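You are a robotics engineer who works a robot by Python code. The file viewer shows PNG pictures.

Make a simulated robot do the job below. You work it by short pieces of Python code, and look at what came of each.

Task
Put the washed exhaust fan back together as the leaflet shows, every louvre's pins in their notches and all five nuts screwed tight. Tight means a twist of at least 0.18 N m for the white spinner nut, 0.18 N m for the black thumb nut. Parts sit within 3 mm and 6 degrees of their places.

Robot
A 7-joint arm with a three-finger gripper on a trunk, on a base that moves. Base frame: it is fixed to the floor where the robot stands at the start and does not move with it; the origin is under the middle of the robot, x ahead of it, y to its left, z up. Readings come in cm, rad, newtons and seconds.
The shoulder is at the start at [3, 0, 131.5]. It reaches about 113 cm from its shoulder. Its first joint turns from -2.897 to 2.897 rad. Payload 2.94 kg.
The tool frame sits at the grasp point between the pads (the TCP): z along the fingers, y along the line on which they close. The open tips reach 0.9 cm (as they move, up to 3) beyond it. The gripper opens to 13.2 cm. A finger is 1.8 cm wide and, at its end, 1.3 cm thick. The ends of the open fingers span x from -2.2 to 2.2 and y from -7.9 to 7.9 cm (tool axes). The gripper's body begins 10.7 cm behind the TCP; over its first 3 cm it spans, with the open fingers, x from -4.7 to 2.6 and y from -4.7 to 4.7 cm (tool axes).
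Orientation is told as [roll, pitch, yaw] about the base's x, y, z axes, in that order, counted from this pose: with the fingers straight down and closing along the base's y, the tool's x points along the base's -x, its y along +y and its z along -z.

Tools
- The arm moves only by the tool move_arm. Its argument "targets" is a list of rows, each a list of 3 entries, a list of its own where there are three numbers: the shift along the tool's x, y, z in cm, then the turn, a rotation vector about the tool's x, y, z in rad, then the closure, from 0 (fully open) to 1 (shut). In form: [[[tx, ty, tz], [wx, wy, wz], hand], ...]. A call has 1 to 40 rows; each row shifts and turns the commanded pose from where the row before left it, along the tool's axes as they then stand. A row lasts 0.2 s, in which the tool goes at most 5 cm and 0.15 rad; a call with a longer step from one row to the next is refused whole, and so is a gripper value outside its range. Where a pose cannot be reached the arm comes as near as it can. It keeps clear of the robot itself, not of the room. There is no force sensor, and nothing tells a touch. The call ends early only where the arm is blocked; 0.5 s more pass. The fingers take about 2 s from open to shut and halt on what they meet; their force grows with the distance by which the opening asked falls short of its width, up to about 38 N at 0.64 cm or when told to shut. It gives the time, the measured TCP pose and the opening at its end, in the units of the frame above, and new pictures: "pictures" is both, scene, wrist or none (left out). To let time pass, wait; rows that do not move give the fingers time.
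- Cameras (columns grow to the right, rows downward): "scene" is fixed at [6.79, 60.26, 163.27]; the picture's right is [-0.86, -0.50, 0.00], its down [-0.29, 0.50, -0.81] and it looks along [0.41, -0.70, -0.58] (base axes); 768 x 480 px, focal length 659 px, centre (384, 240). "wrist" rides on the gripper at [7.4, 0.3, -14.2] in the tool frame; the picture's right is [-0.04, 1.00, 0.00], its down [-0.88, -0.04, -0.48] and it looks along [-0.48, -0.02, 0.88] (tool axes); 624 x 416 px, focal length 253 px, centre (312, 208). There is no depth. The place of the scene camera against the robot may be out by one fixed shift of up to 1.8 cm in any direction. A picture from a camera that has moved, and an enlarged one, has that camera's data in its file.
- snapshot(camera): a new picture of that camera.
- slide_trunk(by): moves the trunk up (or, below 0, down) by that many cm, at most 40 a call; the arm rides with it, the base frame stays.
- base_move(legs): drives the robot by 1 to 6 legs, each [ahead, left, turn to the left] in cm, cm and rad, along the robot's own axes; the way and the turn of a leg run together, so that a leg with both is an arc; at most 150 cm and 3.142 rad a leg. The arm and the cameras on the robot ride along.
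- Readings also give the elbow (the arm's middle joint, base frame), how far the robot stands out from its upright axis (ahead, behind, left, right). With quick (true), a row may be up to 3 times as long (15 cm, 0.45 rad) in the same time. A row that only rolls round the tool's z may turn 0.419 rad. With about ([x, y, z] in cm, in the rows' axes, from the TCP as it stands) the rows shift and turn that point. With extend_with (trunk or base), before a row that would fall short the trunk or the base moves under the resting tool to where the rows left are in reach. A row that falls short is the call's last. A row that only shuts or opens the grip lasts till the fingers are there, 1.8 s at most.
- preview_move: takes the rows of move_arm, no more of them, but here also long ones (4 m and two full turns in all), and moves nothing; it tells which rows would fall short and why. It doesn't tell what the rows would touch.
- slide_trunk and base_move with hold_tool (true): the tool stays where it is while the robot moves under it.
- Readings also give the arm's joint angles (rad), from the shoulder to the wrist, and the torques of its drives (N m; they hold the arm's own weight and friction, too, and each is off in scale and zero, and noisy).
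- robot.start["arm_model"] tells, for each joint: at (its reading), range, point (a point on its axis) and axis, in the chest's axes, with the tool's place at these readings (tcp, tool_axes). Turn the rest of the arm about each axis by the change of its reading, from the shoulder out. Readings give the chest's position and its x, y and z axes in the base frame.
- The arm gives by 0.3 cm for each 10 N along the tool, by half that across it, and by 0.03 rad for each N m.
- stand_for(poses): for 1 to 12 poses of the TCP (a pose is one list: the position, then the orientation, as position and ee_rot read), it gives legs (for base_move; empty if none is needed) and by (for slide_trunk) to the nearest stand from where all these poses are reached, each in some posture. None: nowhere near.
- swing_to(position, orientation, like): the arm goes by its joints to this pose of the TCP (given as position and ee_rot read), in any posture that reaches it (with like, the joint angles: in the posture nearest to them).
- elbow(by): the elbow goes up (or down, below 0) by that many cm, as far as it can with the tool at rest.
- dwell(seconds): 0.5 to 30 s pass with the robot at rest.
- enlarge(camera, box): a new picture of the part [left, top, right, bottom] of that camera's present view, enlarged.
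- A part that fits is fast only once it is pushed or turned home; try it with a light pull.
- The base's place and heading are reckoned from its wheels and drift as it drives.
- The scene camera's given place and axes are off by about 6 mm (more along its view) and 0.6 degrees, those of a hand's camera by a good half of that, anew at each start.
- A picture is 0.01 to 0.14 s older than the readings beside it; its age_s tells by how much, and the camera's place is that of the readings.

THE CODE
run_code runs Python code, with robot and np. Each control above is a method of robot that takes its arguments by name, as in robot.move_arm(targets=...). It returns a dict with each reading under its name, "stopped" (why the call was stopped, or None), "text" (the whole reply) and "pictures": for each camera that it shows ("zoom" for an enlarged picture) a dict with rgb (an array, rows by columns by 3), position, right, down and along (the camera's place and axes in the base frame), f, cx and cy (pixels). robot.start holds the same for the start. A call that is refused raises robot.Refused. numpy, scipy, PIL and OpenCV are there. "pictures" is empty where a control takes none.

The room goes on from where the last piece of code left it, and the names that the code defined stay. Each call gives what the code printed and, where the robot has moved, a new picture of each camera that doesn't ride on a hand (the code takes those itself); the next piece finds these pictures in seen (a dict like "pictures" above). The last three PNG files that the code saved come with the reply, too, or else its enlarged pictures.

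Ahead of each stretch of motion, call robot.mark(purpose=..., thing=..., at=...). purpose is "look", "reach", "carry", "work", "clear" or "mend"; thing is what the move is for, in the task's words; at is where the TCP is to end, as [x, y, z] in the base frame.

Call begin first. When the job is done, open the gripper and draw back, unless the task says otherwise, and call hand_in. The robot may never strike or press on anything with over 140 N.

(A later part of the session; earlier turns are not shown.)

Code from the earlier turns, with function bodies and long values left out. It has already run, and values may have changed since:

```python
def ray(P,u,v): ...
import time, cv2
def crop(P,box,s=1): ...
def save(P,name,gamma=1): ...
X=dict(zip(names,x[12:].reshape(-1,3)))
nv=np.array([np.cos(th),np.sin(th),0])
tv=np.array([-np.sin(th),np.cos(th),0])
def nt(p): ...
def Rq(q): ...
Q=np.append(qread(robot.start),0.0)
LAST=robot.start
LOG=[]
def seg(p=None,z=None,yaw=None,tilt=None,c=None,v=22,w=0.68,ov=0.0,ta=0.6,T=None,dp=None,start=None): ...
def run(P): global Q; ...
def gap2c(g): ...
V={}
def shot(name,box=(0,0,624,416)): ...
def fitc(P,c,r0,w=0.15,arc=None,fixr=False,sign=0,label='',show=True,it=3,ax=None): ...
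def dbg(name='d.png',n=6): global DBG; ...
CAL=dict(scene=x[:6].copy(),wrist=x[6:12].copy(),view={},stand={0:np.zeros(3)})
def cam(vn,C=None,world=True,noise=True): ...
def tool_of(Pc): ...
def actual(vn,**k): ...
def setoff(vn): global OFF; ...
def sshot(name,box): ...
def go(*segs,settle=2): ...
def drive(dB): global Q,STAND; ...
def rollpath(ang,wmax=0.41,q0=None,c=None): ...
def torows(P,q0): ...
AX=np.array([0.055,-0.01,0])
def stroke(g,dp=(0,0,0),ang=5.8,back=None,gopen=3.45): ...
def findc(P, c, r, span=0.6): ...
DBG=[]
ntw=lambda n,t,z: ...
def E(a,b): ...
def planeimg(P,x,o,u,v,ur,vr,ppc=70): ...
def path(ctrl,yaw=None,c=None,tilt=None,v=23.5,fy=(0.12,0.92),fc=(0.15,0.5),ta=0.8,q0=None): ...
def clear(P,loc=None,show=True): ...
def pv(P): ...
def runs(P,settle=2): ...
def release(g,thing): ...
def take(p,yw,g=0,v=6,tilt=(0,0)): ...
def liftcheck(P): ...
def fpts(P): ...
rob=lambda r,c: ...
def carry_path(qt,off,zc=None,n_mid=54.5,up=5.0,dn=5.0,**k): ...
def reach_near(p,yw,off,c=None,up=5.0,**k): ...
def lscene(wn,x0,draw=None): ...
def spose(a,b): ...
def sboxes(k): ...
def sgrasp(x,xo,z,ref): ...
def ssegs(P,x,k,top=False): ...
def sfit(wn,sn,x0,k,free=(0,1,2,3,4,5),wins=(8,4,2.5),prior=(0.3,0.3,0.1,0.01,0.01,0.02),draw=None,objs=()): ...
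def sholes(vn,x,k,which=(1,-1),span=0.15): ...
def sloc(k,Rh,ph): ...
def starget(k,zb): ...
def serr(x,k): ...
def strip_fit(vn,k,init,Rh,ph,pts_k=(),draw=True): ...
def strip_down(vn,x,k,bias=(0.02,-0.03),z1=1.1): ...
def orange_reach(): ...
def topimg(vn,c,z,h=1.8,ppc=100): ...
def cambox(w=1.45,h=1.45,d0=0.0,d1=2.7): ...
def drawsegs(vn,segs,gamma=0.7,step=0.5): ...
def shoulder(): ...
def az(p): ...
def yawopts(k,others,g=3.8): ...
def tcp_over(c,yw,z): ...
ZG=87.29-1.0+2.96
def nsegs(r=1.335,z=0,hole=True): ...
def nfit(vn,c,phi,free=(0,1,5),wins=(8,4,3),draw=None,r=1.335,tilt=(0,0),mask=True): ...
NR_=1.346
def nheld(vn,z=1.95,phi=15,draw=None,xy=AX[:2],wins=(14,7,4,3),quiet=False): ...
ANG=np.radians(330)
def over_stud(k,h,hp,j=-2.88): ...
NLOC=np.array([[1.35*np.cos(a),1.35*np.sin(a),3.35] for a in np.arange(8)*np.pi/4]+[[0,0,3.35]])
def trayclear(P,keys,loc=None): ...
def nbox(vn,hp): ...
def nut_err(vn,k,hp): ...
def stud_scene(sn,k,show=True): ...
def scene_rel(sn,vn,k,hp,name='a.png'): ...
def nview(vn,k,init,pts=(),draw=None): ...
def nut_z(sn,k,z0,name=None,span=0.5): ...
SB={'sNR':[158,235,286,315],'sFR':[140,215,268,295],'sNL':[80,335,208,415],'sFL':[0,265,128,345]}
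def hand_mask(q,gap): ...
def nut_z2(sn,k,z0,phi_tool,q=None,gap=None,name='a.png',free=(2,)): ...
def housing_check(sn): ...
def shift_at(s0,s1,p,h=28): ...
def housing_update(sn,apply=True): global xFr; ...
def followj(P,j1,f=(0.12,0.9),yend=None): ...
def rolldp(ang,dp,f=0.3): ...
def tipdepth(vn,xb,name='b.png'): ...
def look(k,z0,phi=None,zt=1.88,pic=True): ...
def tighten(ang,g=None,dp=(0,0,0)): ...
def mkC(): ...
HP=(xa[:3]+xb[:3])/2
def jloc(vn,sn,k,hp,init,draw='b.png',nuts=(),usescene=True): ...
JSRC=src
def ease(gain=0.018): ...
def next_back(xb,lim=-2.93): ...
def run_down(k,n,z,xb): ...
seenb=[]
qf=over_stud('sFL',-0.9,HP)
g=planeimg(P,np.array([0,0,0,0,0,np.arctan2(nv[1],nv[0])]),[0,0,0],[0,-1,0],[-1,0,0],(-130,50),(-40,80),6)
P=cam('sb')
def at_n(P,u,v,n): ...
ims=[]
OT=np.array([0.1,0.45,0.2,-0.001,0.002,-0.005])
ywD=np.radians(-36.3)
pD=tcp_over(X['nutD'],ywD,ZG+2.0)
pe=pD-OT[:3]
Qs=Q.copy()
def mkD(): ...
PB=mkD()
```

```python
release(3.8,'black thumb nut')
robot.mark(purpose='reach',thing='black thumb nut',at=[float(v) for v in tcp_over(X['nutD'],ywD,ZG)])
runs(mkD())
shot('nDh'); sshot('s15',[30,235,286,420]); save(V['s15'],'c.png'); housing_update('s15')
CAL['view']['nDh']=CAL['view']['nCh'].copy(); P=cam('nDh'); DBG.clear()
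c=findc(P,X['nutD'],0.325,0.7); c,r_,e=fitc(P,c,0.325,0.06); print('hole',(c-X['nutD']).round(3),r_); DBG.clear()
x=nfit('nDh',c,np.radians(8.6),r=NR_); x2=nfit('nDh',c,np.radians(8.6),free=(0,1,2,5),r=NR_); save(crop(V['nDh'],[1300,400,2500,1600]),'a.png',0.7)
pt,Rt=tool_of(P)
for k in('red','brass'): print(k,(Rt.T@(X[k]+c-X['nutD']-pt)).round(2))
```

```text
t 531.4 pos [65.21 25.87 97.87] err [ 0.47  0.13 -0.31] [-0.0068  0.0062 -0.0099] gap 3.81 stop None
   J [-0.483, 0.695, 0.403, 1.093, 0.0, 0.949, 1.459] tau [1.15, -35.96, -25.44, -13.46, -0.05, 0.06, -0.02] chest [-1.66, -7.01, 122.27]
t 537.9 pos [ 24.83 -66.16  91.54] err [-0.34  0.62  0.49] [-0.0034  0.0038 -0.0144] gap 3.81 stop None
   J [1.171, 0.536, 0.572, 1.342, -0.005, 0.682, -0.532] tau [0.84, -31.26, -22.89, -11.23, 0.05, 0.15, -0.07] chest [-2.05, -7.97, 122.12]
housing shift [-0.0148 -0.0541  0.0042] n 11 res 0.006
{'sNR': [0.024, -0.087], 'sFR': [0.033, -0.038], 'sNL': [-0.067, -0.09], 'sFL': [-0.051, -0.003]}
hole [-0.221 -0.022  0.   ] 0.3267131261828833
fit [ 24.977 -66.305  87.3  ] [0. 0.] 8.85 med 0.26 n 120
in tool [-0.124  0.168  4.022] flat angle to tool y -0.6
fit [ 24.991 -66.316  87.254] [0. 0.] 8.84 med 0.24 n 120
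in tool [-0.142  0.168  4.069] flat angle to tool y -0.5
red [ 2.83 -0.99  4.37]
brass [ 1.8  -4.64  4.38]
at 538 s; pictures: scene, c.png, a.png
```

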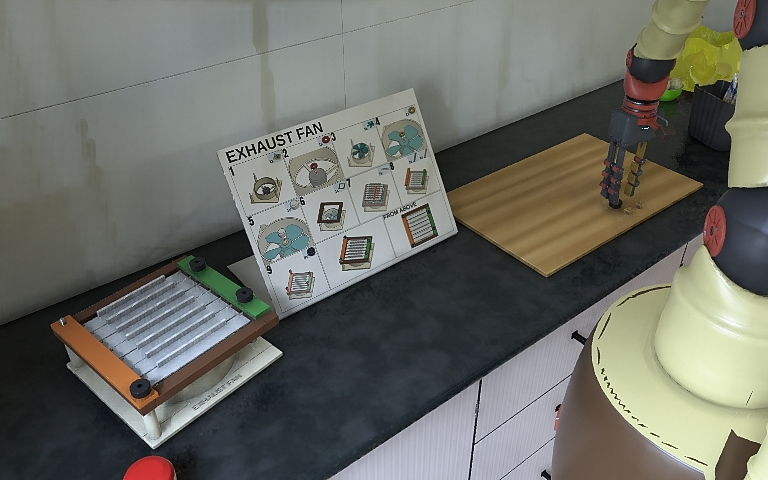

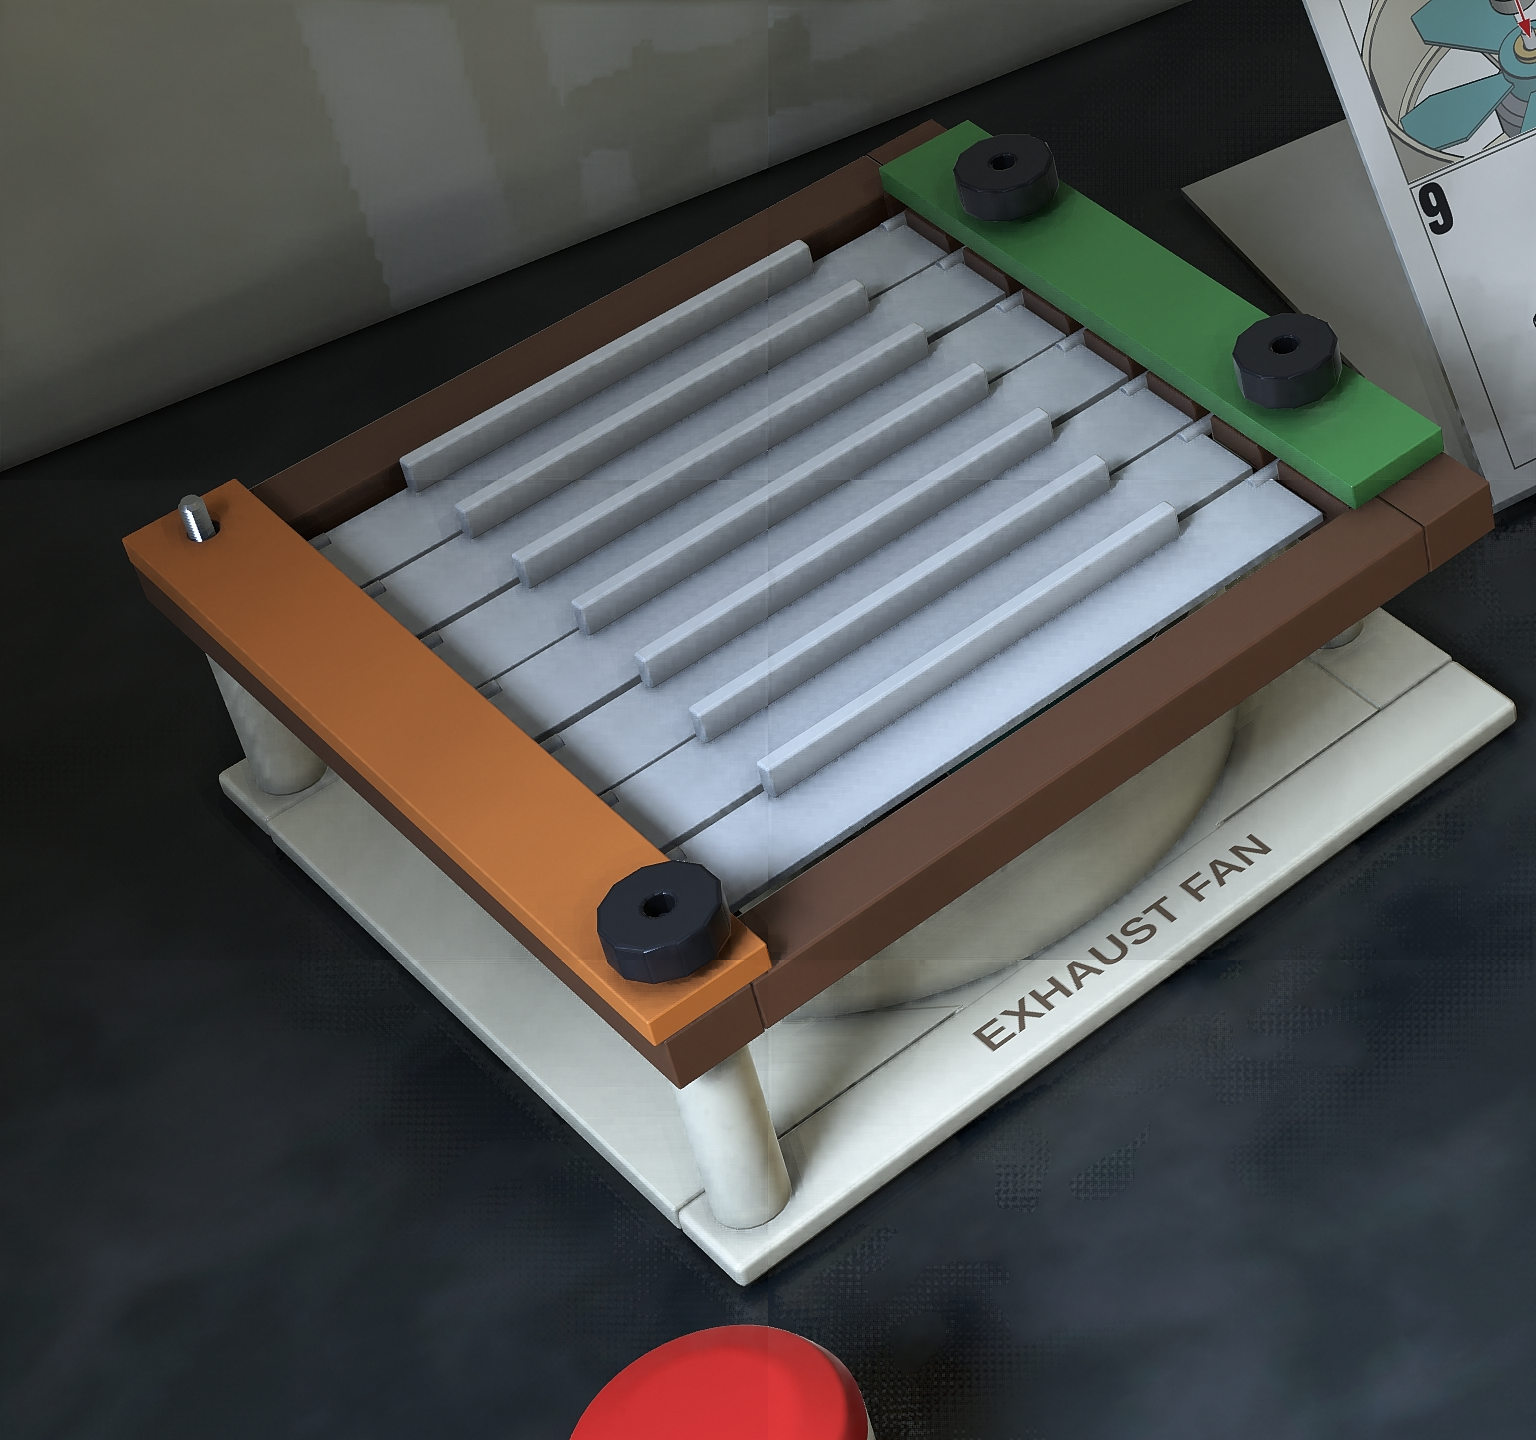

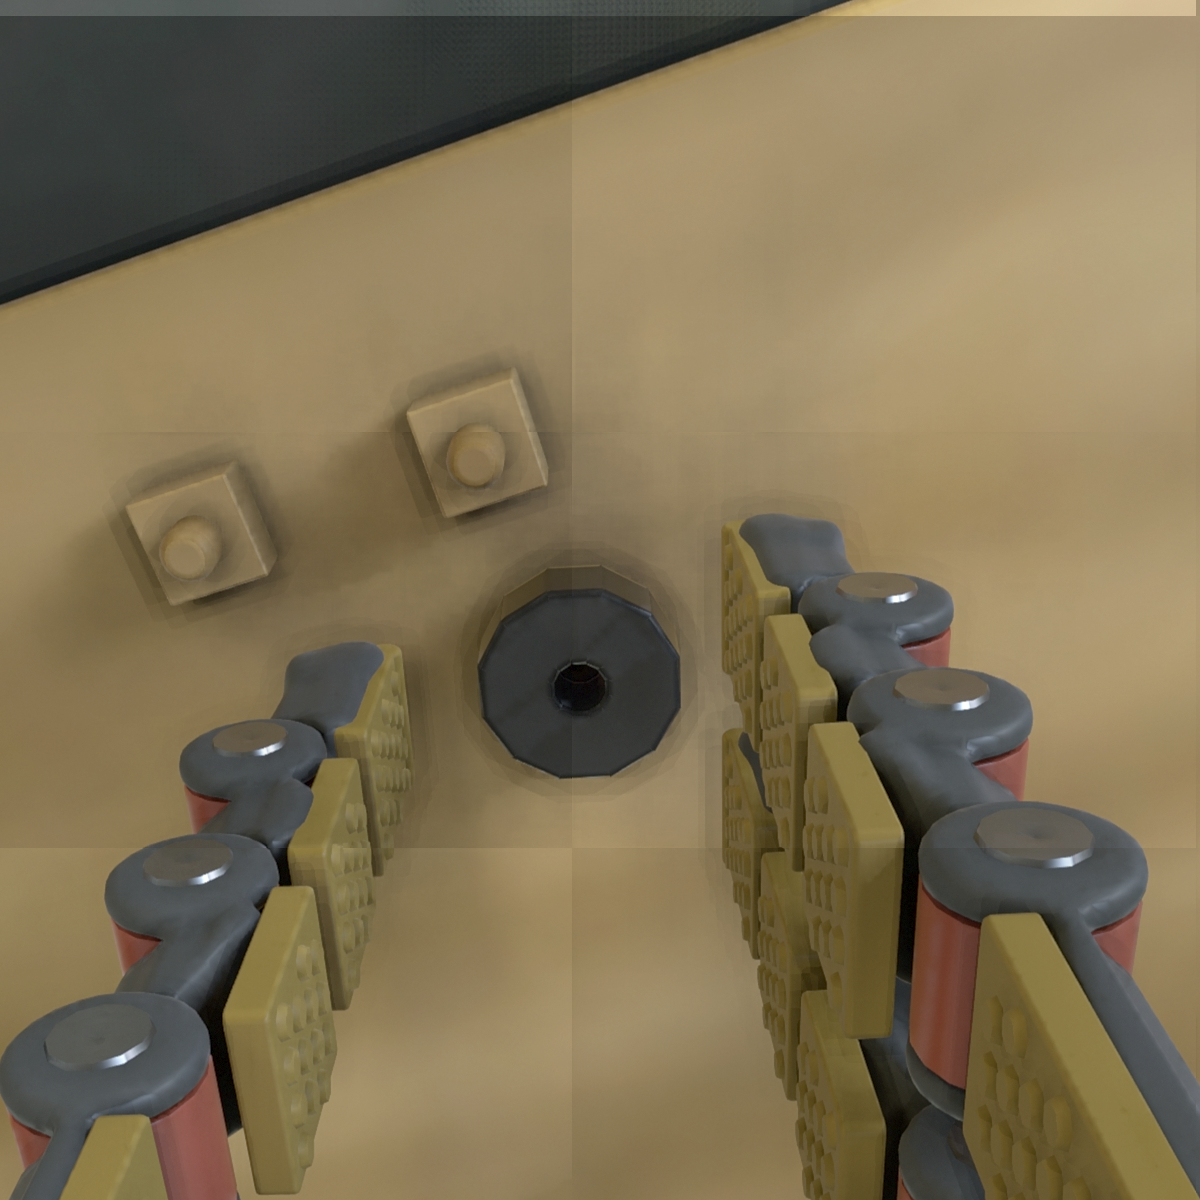

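```python
setoff('nDh'); ywD=np.radians(-36.15)
take(tcp_over(x[:3],ywD,ZG+0.02),ywD,g=2.2)
shot('nDg',(208,104,416,277)); CAL['view']['nDg']=CAL['view']['nDh'].copy(); print(actual('nDg'))
xa,xb=nheld('nDg',z=actual('nDg')[2]-87.3,draw='a.png'); HP=(xa[:3]+xb[:3])/2
q=Q[:3]; PD=path([q+[0,0,3],q+[0,0,6.5],ntw(48.5,-38,98),ntw(50,-14,100.5)],yaw=np.radians(55),fy=(0.2,1.0)); clear(PD,NLOC); liftcheck(PD); print((az(PD[:,:2])-PD[:,5]).round(2)); trayclear(PD,['red','brass'],NLOC); pv(PD)
```

```text
OFF [-0.3891  0.4229  0.2728 -0.0038  0.0027 -0.0121]
corr [ 0.25  0.03 -2.05] 0.0097
t 540.4 pos [ 25.17 -66.17  89.32] err [-0.25  0.58  0.32] [-0.0087 -0.0024 -0.0062] gap 2.6 stop None
   J [1.169, 0.567, 0.583, 1.328, 0.009, 0.654, -0.559] tau [1.06, -32.99, -22.5, -10.6, 0.03, 0.14, -0.03] chest [-2.04, -7.98, 122.12]
[ 25.24289126 -66.42205172  89.30397435  -0.00401429  -0.00882423  -0.62359706]
fixed z:  [0.161 0.006 2.004] 15.6 med 0.25
fit [0.161 0.006 2.005] [0. 0.] 15.56 med 0.25 n 96
16 rows; leaflet 13.43 studs {'sFL': 66.47, 'sNL': 58.46, 'sFR': 46.08, 'sNR': 40.17}
[[47.6, -53.2, 89.1, -35.5], [47.7, -53.0, 92.1, -35.5], [48.0, -47.4, 95.9, -28.5], [48.4, -39.7, 97.4, -11.8], [48.9, -31.9, 98.5, 4.8], [49.4, -24.1, 99.4, 21.4], [49.8, -17.1, 100.2, 38.0], [50.0, -14.1, 100.5, 53.4]]
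at + 1.5 lateral 0.08 yaw 0.0
at + 3 lateral 0.26 yaw 0.0
[-0.56 -0.56 -0.56 -0.55 -0.61 -0.7  -0.79 -0.88 -0.96 -1.03 -1.1  -1.17 -1.25 -1.35 -1.45 -1.48]
red 0.14; brass 0.45; 
every row is in reach
at 540 s; pictures: scene, a.png
```

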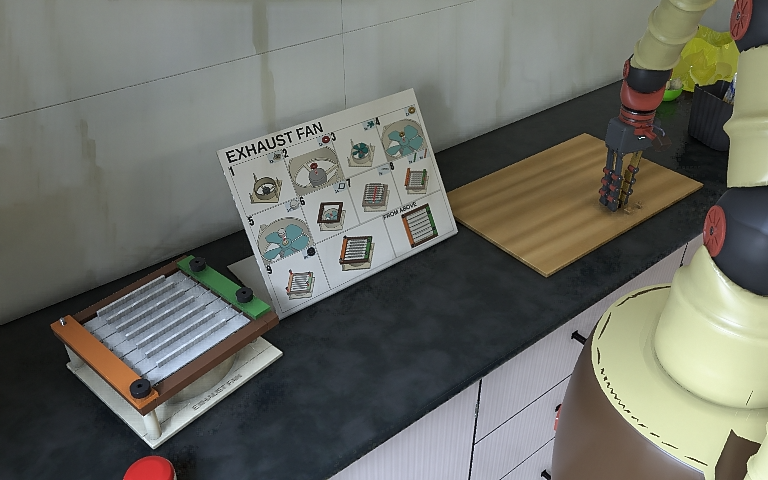

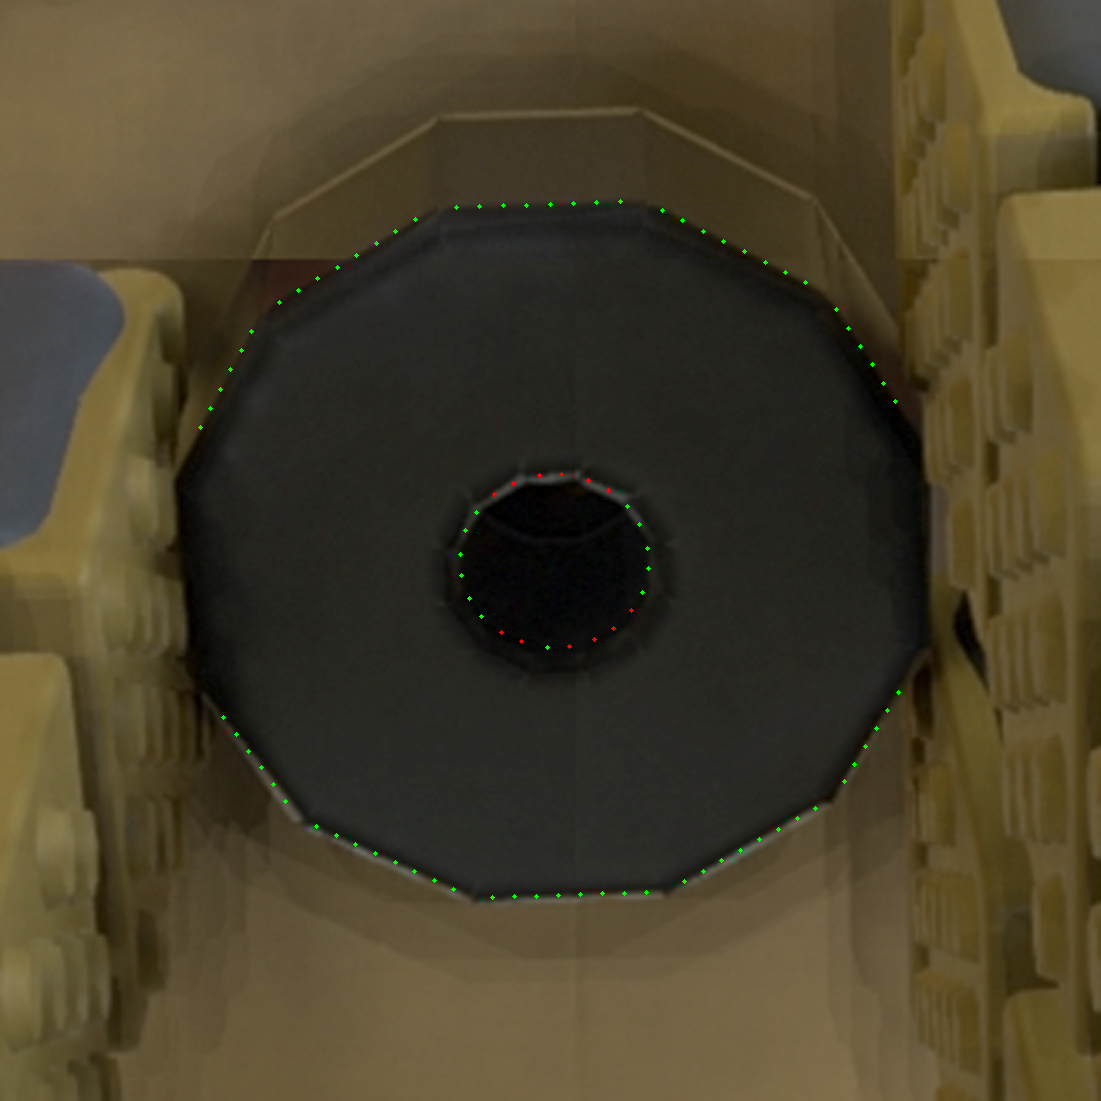

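```python
robot.mark(purpose='carry',thing='black thumb nut',at=[float(v) for v in np.r_[X['sFL'][:2],98.4]])
run(PD); drive((14.5*tv-0.2*nv)[:2])
sshot('s16',[256,120,640,360]); print('J7 check',az(Q[:2])-Q[5],LAST['joint angles'][6],'R',np.linalg.norm(X['sFL'][:2]-shoulder()))
shot('nDm'); save(cv2.resize(V['nDm']['rgb'],None,fx=0.4,fy=0.4,interpolation=cv2.INTER_AREA),'a.png',0.7)
CAL['view']['nDm']=CAL['view']['nCp'].copy(); xa,xb=nheld('nDm',z=2.0); HP=(xa[:3]+xb[:3])/2
P=cam('s16'); pt,Rt=tool_of(cam('nDm')); top=pt+Rt@HP; DBG.clear(); c=findc(P,top,0.33,0.9); c,r_,e=fitc(P,c,0.35,0.1,fixr=True); print('scene: nut hole seen - predicted',(c-top).round(3)); dbg('b.png')
```

```text
t 544.1 pos [ 41.9  -30.4  100.51] err [0.24 0.59 0.01] [-0.004   0.0041 -0.0119] gap 2.6 stop None
   J [0.501, 0.065, 0.653, 1.801, -0.002, 0.618, -1.456] tau [1.71, -21.11, -19.65, -10.17, 0.09, 0.07, -0.1] chest [-1.79, -7.67, 122.31]
[-2.28  -7.66  -0.003] [ 2.79   5.69  -0.011] [0.57 6.31 0.  ]
t 545.9 pos [ 46.82 -17.15 100.5 ] err [0.28 0.84 0.  ] [-0.0062  0.0044 -0.0089] gap 2.6 stop None
   J [0.501, 0.066, 0.653, 1.799, -0.002, 0.62, -1.452] tau [1.72, -21.99, -19.73, -10.13, 0.0, 0.13, -0.06] chest [3.09, 5.9, 122.26]
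J7 check -1.4797771982217331 -1.452 R 81.54810608399922
fixed z:  [0.164 0.008 2.   ] 15.5 med 0.26
fit [0.168 0.008 1.992] [0. 0.] 15.41 med 0.24 n 96
scene: nut hole seen - predicted [-0.351 -0.909  0.   ]
at 546 s; pictures: scene, a.png, b.png
```

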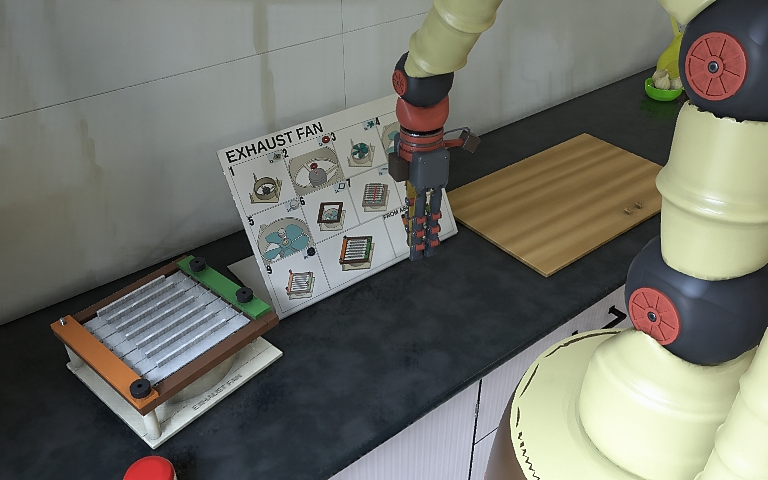

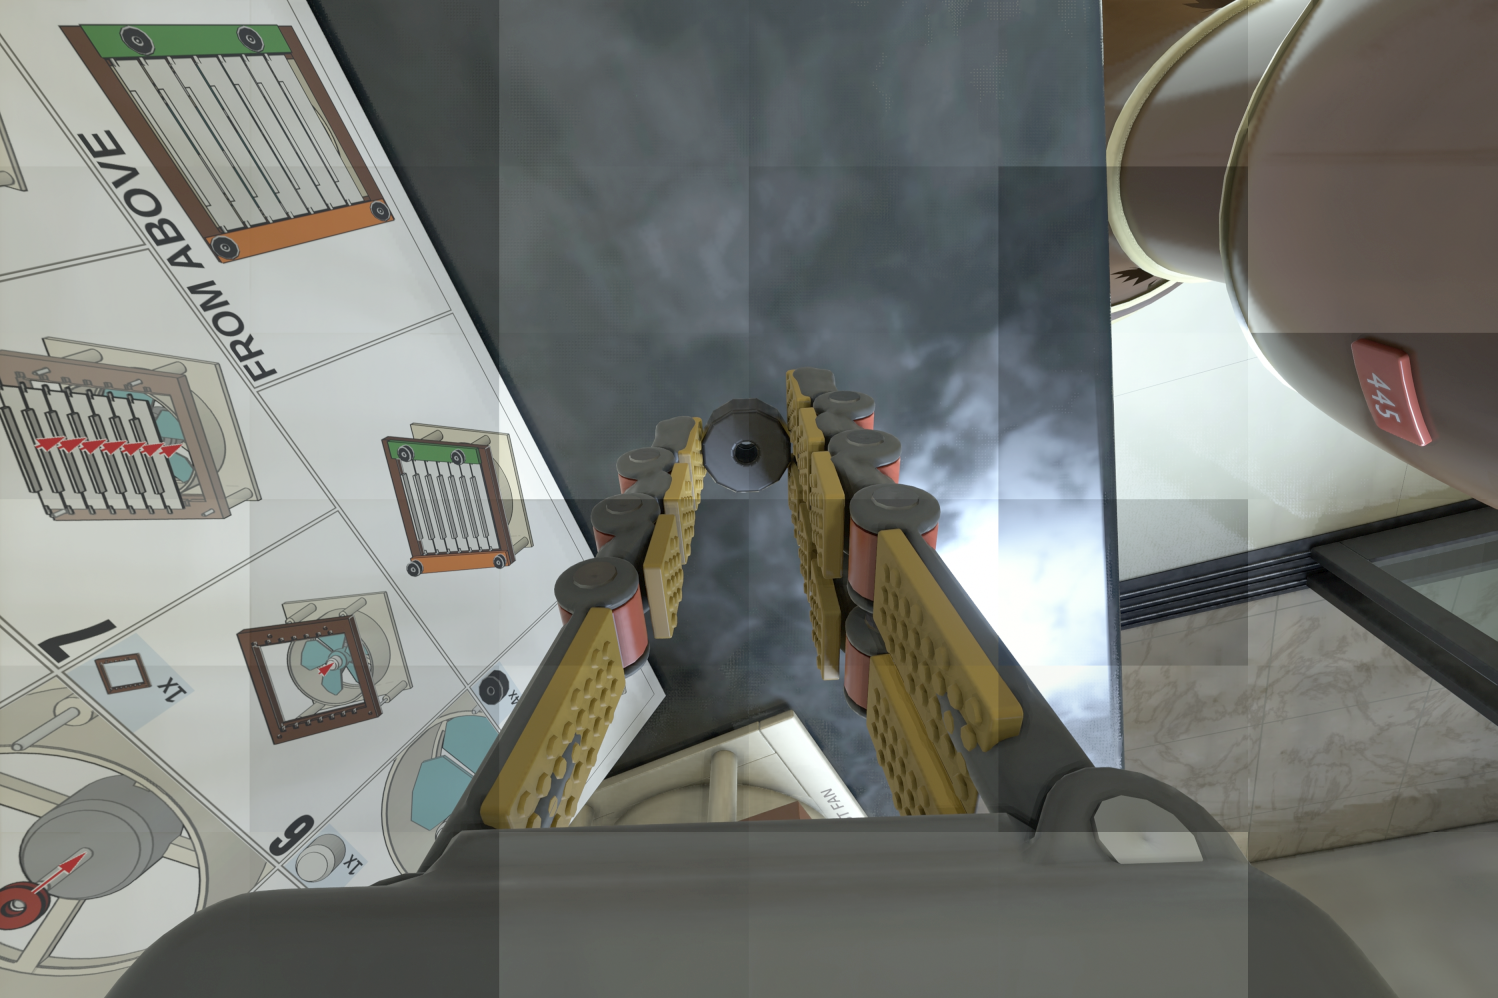

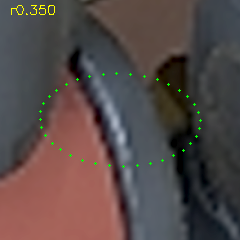

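```python
OH=np.array([0.3,0.2,-0.25,-0.005,0.004,-0.007]); OFF=OH.copy()
qt=over_stud('sFL',1.0,HP,j=-2.89); pe=qt[:3]-OH[:3]
C=[ntw(51.5,16,101.6),ntw(58,36,102.6),pe+ntw(-2.5,-2.5,2.2),pe+[0,0,1.8],pe]
PC=path(C,yaw=qt[5]-OH[5],tilt=-OH[3:5],fy=(0.0,0.92)); clear(PC,NLOC); print((az(PC[:,:2])-PC[:,5]).round(2)); pv(PC)
for k in('sNR','sFR','sNL'): X['n'+k[1:]]=np.r_[X[k][:2],96.05]
trayclear(PC,['nNR','nFR','nNL'],NLOC)
q=PC[-1].copy(); q[2]-=2.1; q[5]-=1.0; print(robot.preview_move(targets=torows(np.vstack([PC[::3],PC[-1:],q[None]]),Q))['text'])
```

```text
19 rows; leaflet 9.91 studs {'sFL': 1.1, 'sNL': 10.66, 'sFR': 11.02, 'sNR': 3.4}
[[49.9, 0.0, 100.5, 55.5], [50.3, 3.3, 100.7, 68.6], [51.3, 10.6, 101.2, 85.2], [53.0, 18.6, 101.7, 101.8], [55.4, 26.3, 102.1, 118.4], [58.6, 33.7, 102.3, 135.0], [62.7, 40.7, 102.5, 151.6], [67.8, 46.9, 102.4, 168.2], [71.6, 50.9, 101.3, 177.8], [71.8, 51.2, 100.3, 177.9]]
[-1.49 -1.56 -1.65 -1.72 -1.79 -1.85 -1.92 -2.   -2.08 -2.18 -2.28 -2.38 -2.5  -2.62 -2.75 -2.86 -2.9  -2.9  -2.9 ]
every row is in reach
nNR 3.01; nFR 9.74; nNL 9.38; 
every row is in reach
at 546 s; pictures: scene
```

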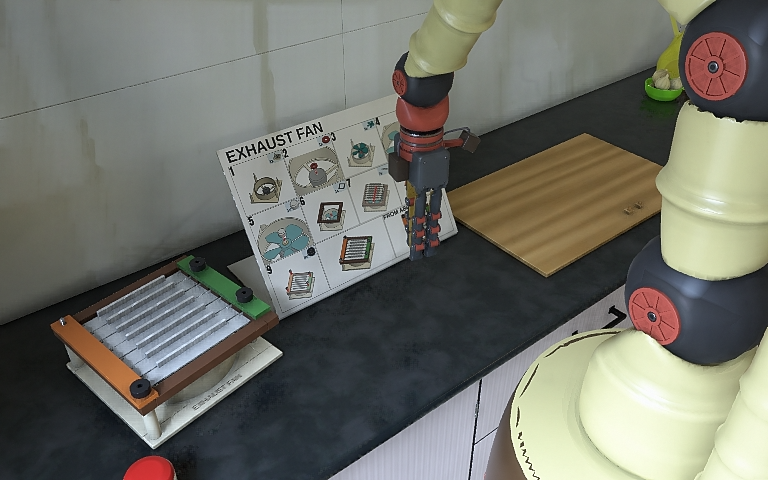

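```python
runs(PC); shot('nDp'); sshot('s_nDp',SB['sFL'])
xa,xb=nheld('nDp',z=2.0); HP=(xa[:3]+xb[:3])/2
exec(JSRC.replace('for w in(20,10,5,3)','for w in WINS'))
WINS=(45,25,12,6,3); jloc('nDp','s_nDp','sFL',HP,'nCp',nuts=['sNR','sFR','sNL'],usescene=False); scene_rel('s_nDp','nDp','sFL',HP)
```

```text
t 550.9 pos [85.88 22.37 99.96] err [ 0.5   0.35 -0.3 ] [-0.0051  0.002  -0.0103] gap 2.57 stop None
   J [-0.213, 0.991, 0.215, 0.738, -0.002, 1.189, -2.89] tau [1.35, -40.81, -26.21, -14.82, -0.14, 0.18, -0.02] chest [3.41, 6.04, 122.3]
fixed z:  [0.16 0.01 2.  ] 15.6 med 0.25
fit [0.171 0.011 1.974] [0. 0.] 15.63 med 0.24 n 95
nDp view [-0.0278  0.1858 -0.0263 -0.0007  0.0002  0.0008] med px 0.44 n 293 scene px [0.2 1. ]
nDp boss-stud [0.01  0.315 0.913] axis-stud [-0.099  0.34 ] tilt [-0.0051 -0.0022]
nut hole seen - predicted [-0.117  0.021  0.   ]
at 551 s; pictures: scene, b.png, a.png
```

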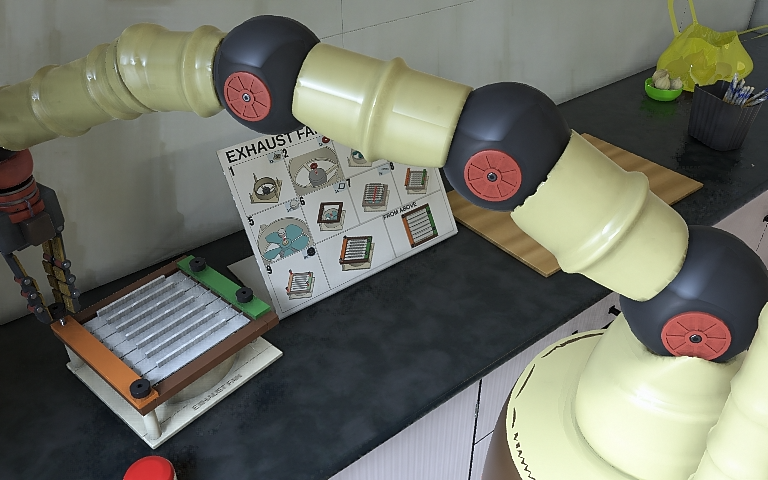

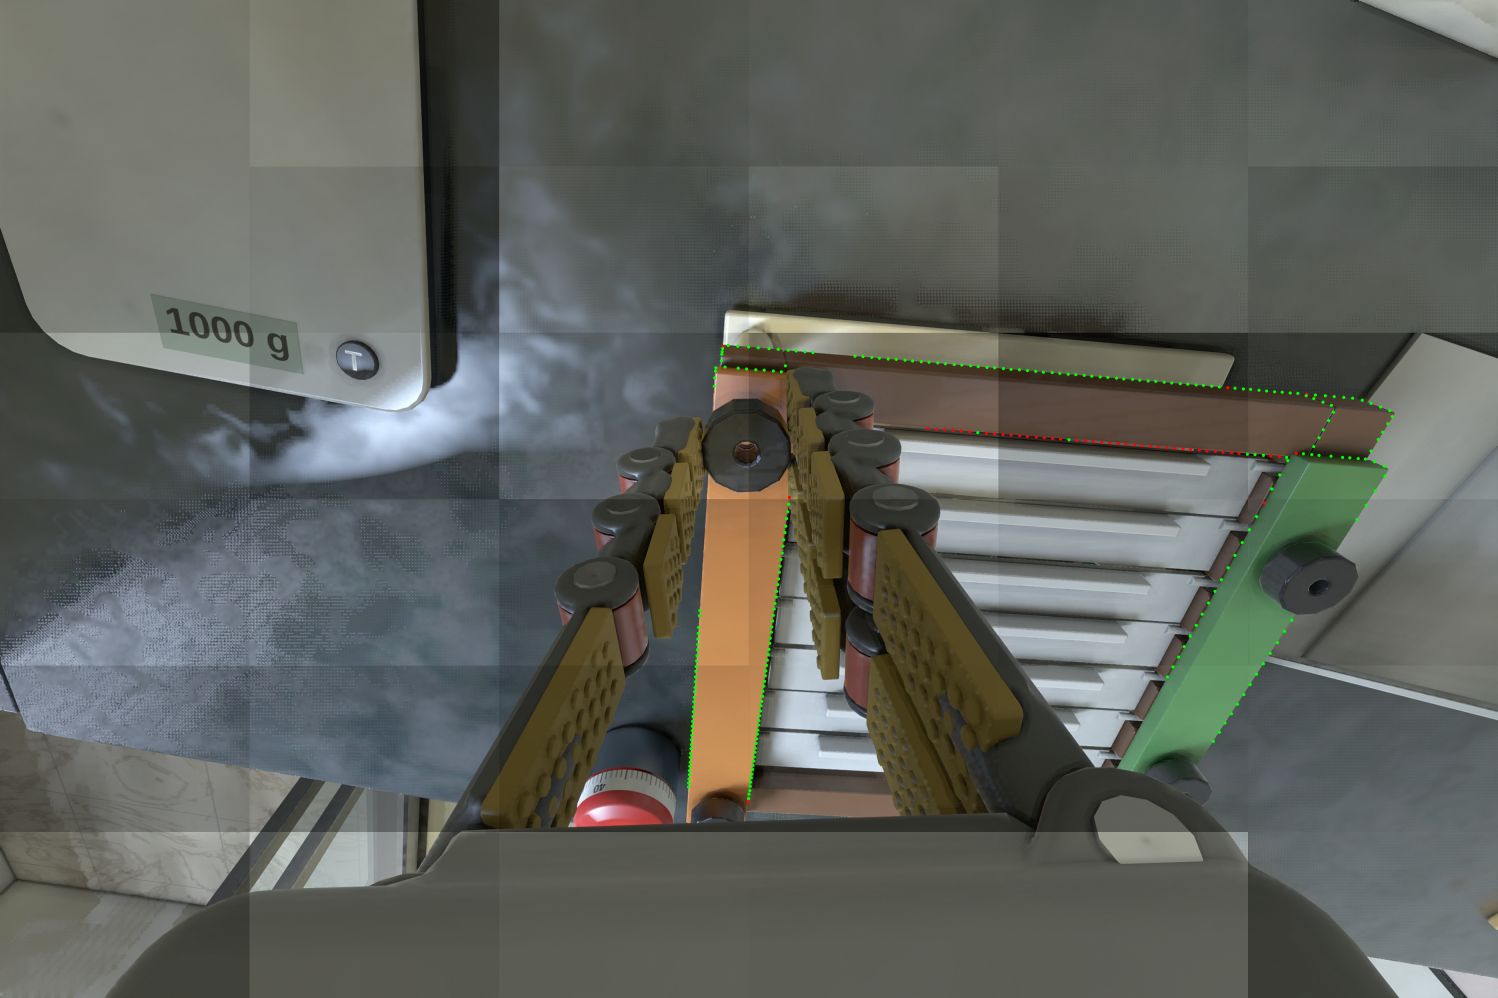

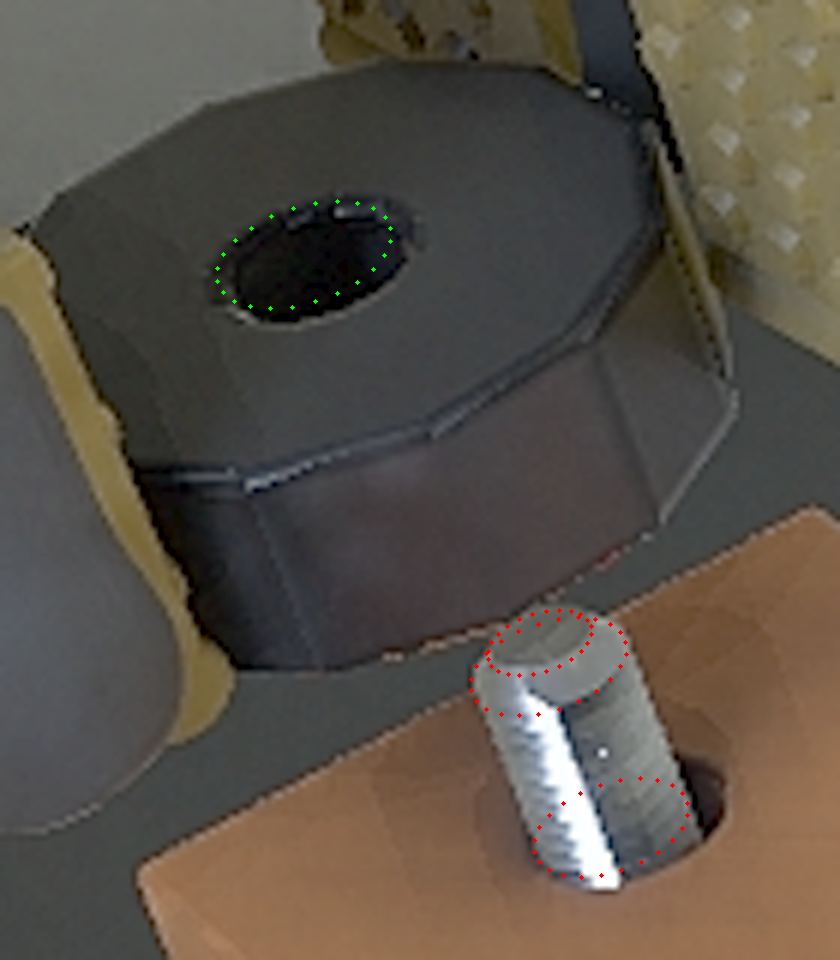

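```python
WINS=(6,3); v0=CAL['view']['nDp'].copy(); CAL['view']['tmp']=v0
d=jloc('nDp','s_nDp','sFL',HP,'tmp',nuts=['sNR','sFR','sNL'],draw=None); setoff('nDp')
go(seg(dp=[-d[0]+0.01,-d[1]-0.02,0],tilt=Q[3:5]+[0.003,0.002],v=1.0),seg(dp=[0,0,-(d[2]-0.03+0.57+0.17)],v=1.8,start=0.25),settle=1)
z,xb=look('sFL',96.45,phi=15,zt=1.98); nut_z('sx','sFL',96.45); ease()
```

```text
nDp view [-0.0309  0.2108 -0.0535 -0.0018  0.0003  0.001 ] med px 0.29 n 310 scene px [-2.1 -0.4]
nDp boss-stud [0.004 0.318 0.886] axis-stud [-0.105  0.343] tilt [-0.0063 -0.0021]
OFF [ 0.2978  0.5419 -0.3735 -0.0113  0.0019 -0.0075]
t 552.9 pos [86.   22.04 98.4 ] err [ 0.62  0.36 -0.26] [-0.0081  0.     -0.0103] gap 2.57 stop None
   J [-0.209, 1.005, 0.222, 0.737, -0.002, 1.169, -2.894] tau [0.97, -40.63, -25.56, -13.51, -0.12, 0.05, -0.16] chest [3.38, 6.03, 122.3]
housing shift [-0.0216 -0.0366  0.0054] n 8 res 0.005
{'sNR': [0.028, -0.079], 'sFR': [0.04, -0.015], 'sNL': [-0.089, -0.082], 'sFL': [-0.068, 0.029]}
fixed z:  [0.149 0.019 1.98 ] 15.7 med 0.25
fit [0.149 0.019 1.98 ] [0. 0.] 15.64 med 0.26 n 96
nut - axis (world) [ 0.093 -0.033] tool z 1.98 lag -0.0023
tip depth 0.75 -> top 96.31 score 0.52
fit [85.824 22.235 96.488] [0. 0.] -17.72 med 0.48 n 46
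sx nut top z 96.51 96.479 side 0.008 score 0.48
side load -0.4 0.4 ease [-0.009  0.006]
at 553 s; pictures: scene, b.png, a.png
```

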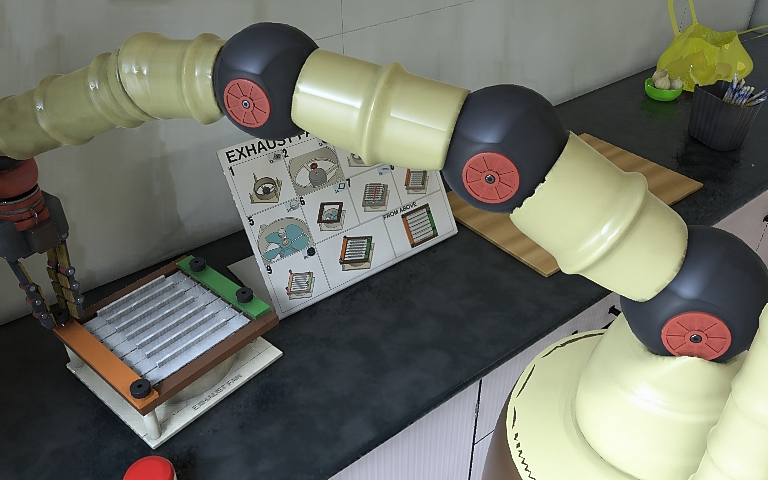

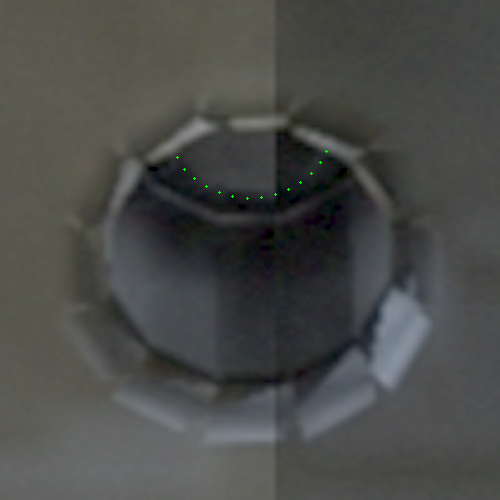

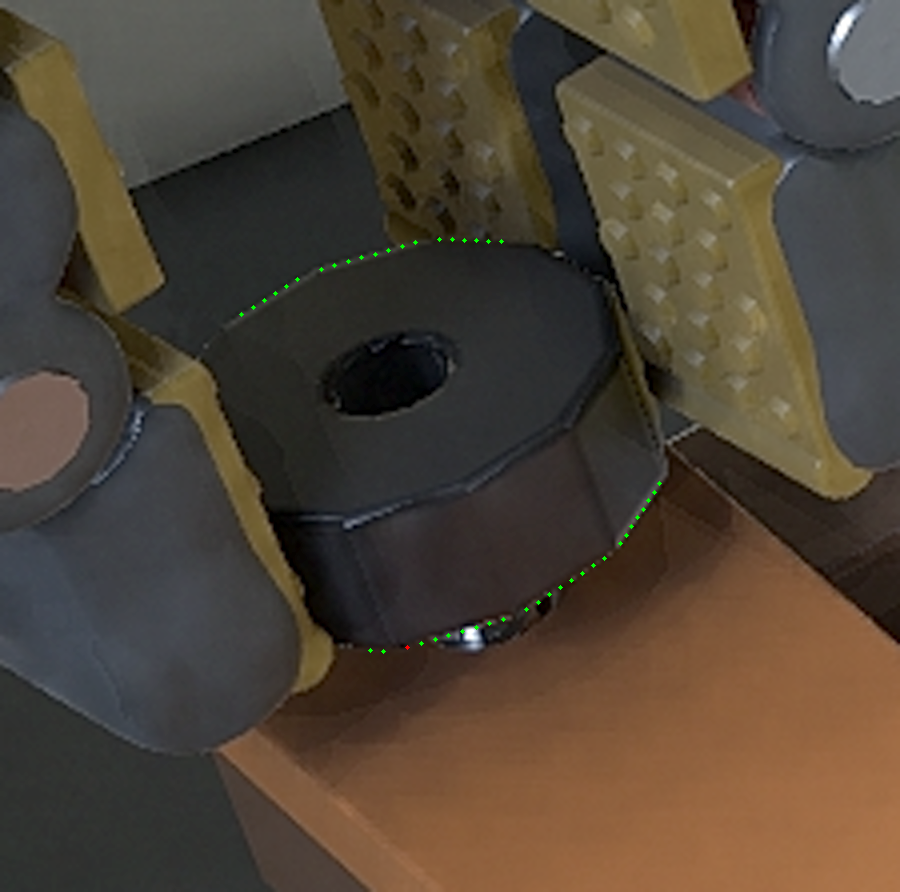

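```python
robot.mark(purpose='work',thing='black thumb nut',at=[float(v) for v in np.r_[X['sFL'][:2],97.9]])
e=np.r_[xb[:2]-AX[:2],0]; q=Q.copy(); q[2]-=0.13; P=rollpath(ANG,0.415,q0=q)
for p in P: p[:2]+=(Rq(q)@e-Rq(p)@e)[:2]
run(np.vstack([q[None],P])); z,xb=look('sFL',96.39,phi=15,zt=1.98); ease()
```

```text
t 556.7 pos [86.02 22.04 98.34] err [ 0.64  0.41 -0.19] [-0.008   0.002  -0.0048] gap 2.54 stop None
   J [-0.208, 1.011, 0.211, 0.745, 0.0, 1.168, 2.857] tau [1.06, -38.89, -23.68, -12.09, -0.15, 0.51, 0.0] chest [3.42, 6.05, 122.3]
housing shift [-0.0213 -0.0365  0.0054] n 8 res 0.005
{'sNR': [0.029, -0.079], 'sFR': [0.04, -0.015], 'sNL': [-0.088, -0.082], 'sFL': [-0.068, 0.029]}
fixed z:  [0.086 0.027 1.98 ] 14.5 med 0.3
fit [0.086 0.027 1.982] [0. 0.] 14.47 med 0.28 n 95
nut - axis (world) [ 0.045 -0.018] tool z 1.982 lag 0.0052
tip depth 0.73 -> top 96.29 score 0.44
fit [85.824 22.235 96.388] [0. 0.] 13.45 med 0.21 n 23
side load 1.6 0.6 ease [0.026 0.016]
at 557 s; pictures: scene, b.png, a.png
```

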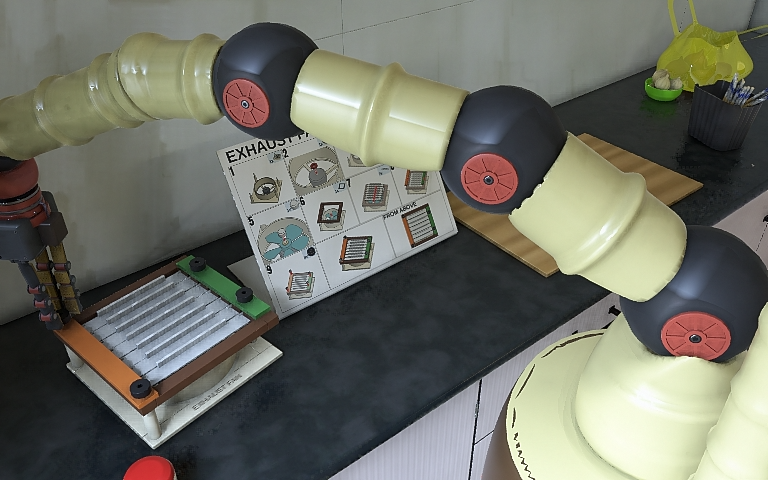

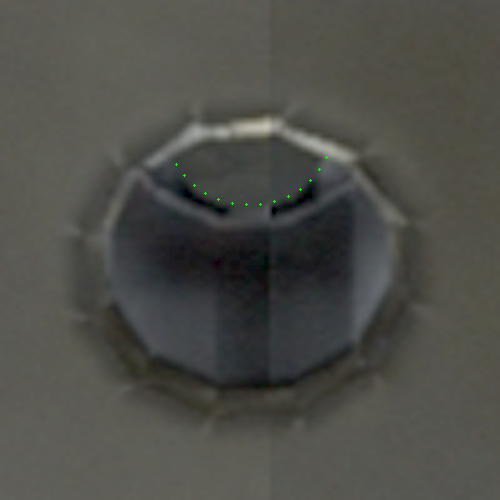

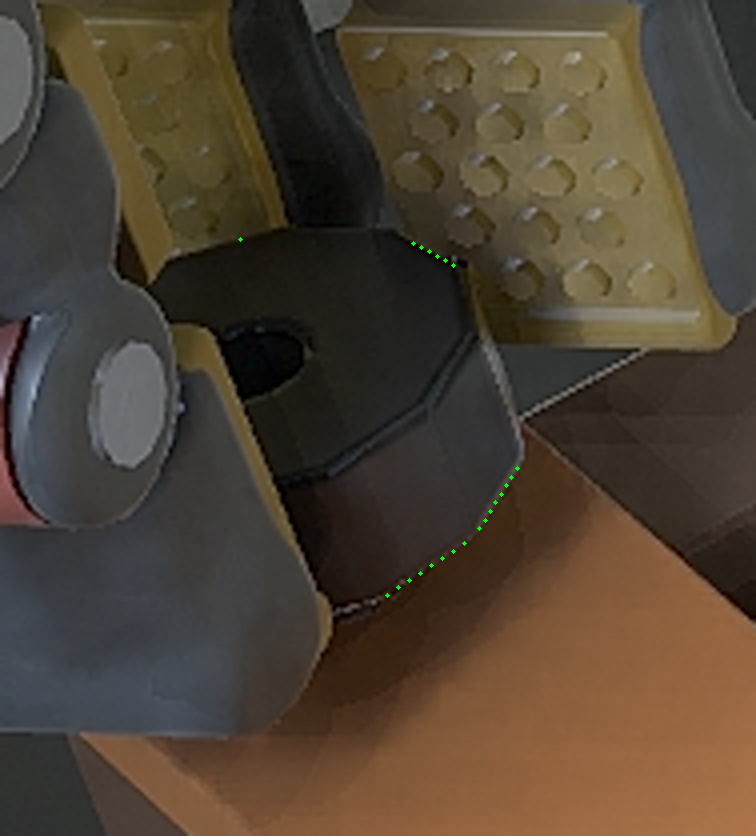

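```python
b,j=next_back(xb); stroke(2.36,dp=(0.05,-0.01,-0.05),ang=min(ANG+0.07,2.92-j),back=b,gopen=3.4); z1,xb=look('sFL',z-0.09); print('==== drop',z-z1)
if 0.03<z-z1<0.15: z,xb=run_down('sFL',2,z1-0.001,xb)
```

```text
t 565.6 pos [85.93 22.04 98.16] err [ 0.5   0.42 -0.32] [-0.0092  0.0047 -0.009 ] gap 2.55 stop None
   J [-0.208, 1.021, 0.199, 0.747, 0.002, 1.169, 2.922] tau [4.16, -42.85, -26.79, -15.67, -0.66, -0.05, -0.09] chest [3.49, 6.1, 122.2]
housing shift [-0.0212 -0.0365  0.0054] n 8 res 0.005
{'sNR': [0.029, -0.079], 'sFR': [0.04, -0.015], 'sNL': [-0.088, -0.082], 'sFL': [-0.068, 0.029]}
fixed z:  [0.09  0.062 1.88 ] 13.9 med 0.44
fit [0.113 0.063 1.833] [0. 0.] 13.7 med 0.24 n 96
nut - axis (world) [ 0.083 -0.043] tool z 1.833 lag 0.001
tip depth 0.62 -> top 96.18 score 0.86
fit [85.825 22.234 96.305] [0. 0.] 10.74 med 0.26 n 25
==== drop 0.08315889010218314
side load -0.9 3.0 ease [-0.017  0.033]
t 574.4 pos [85.89 22.06 98.07] err [ 0.48  0.41 -0.38] [-0.01    0.0066 -0.013 ] gap 2.52 stop None
   J [-0.208, 1.023, 0.197, 0.752, -0.002, 1.169, 2.925] tau [1.32, -42.26, -26.04, -13.88, -0.04, 0.11, -0.1] chest [3.55, 5.99, 122.14]
housing shift [-0.0212 -0.0364  0.0054] n 8 res 0.005
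{'sNR': [0.029, -0.079], 'sFR': [0.04, -0.015], 'sNL': [-0.088, -0.082], 'sFL': [-0.068, 0.029]}
fixed z:  [0.132 0.024 1.88 ] 15.5 med 0.25
fit [0.133 0.024 1.879] [0. 0.] 15.53 med 0.22 n 95
nut - axis (world) [0.085 0.001] tool z 1.879 lag -0.004
tip depth 0.51 -> top 96.07 score 1.09
fit [85.825 22.234 96.207] [0. 0.] 9.03 med 0.25 n 33
==== turned 331 drop 0.097
side load -0.2 0.0 ease [-0.002  0.   ]
t 583.4 pos [86.02 22.11 97.91] err [ 0.61  0.46 -0.48] [-0.005   0.0001 -0.014 ] gap 2.52 stop None
   J [-0.208, 1.016, 0.201, 0.761, 0.003, 1.155, 2.918] tau [1.64, -43.57, -26.27, -14.06, -0.12, 0.87, -0.04] chest [3.68, 6.2, 122.34]
housing shift [-0.0217 -0.0365  0.0054] n 8 res 0.005
{'sNR': [0.028, -0.079], 'sFR': [0.04, -0.015], 'sNL': [-0.089, -0.082], 'sFL': [-0.068, 0.029]}
fixed z:  [0.022 0.022 1.88 ] 12.0 med 0.26
fit [0.036 0.022 1.847] [0. 0.] 12.04 med 0.24 n 96
nut - axis (world) [-0.003 -0.037] tool z 1.847 lag -0.002
tip depth 0.42 -> top 95.98 score 1.35
fit [85.824 22.234 96.118] [0. 0.] 12.8 med 0.26 n 23
==== turned 329 drop 0.089
at 583 s; pictures: scene, b.png, a.png
```

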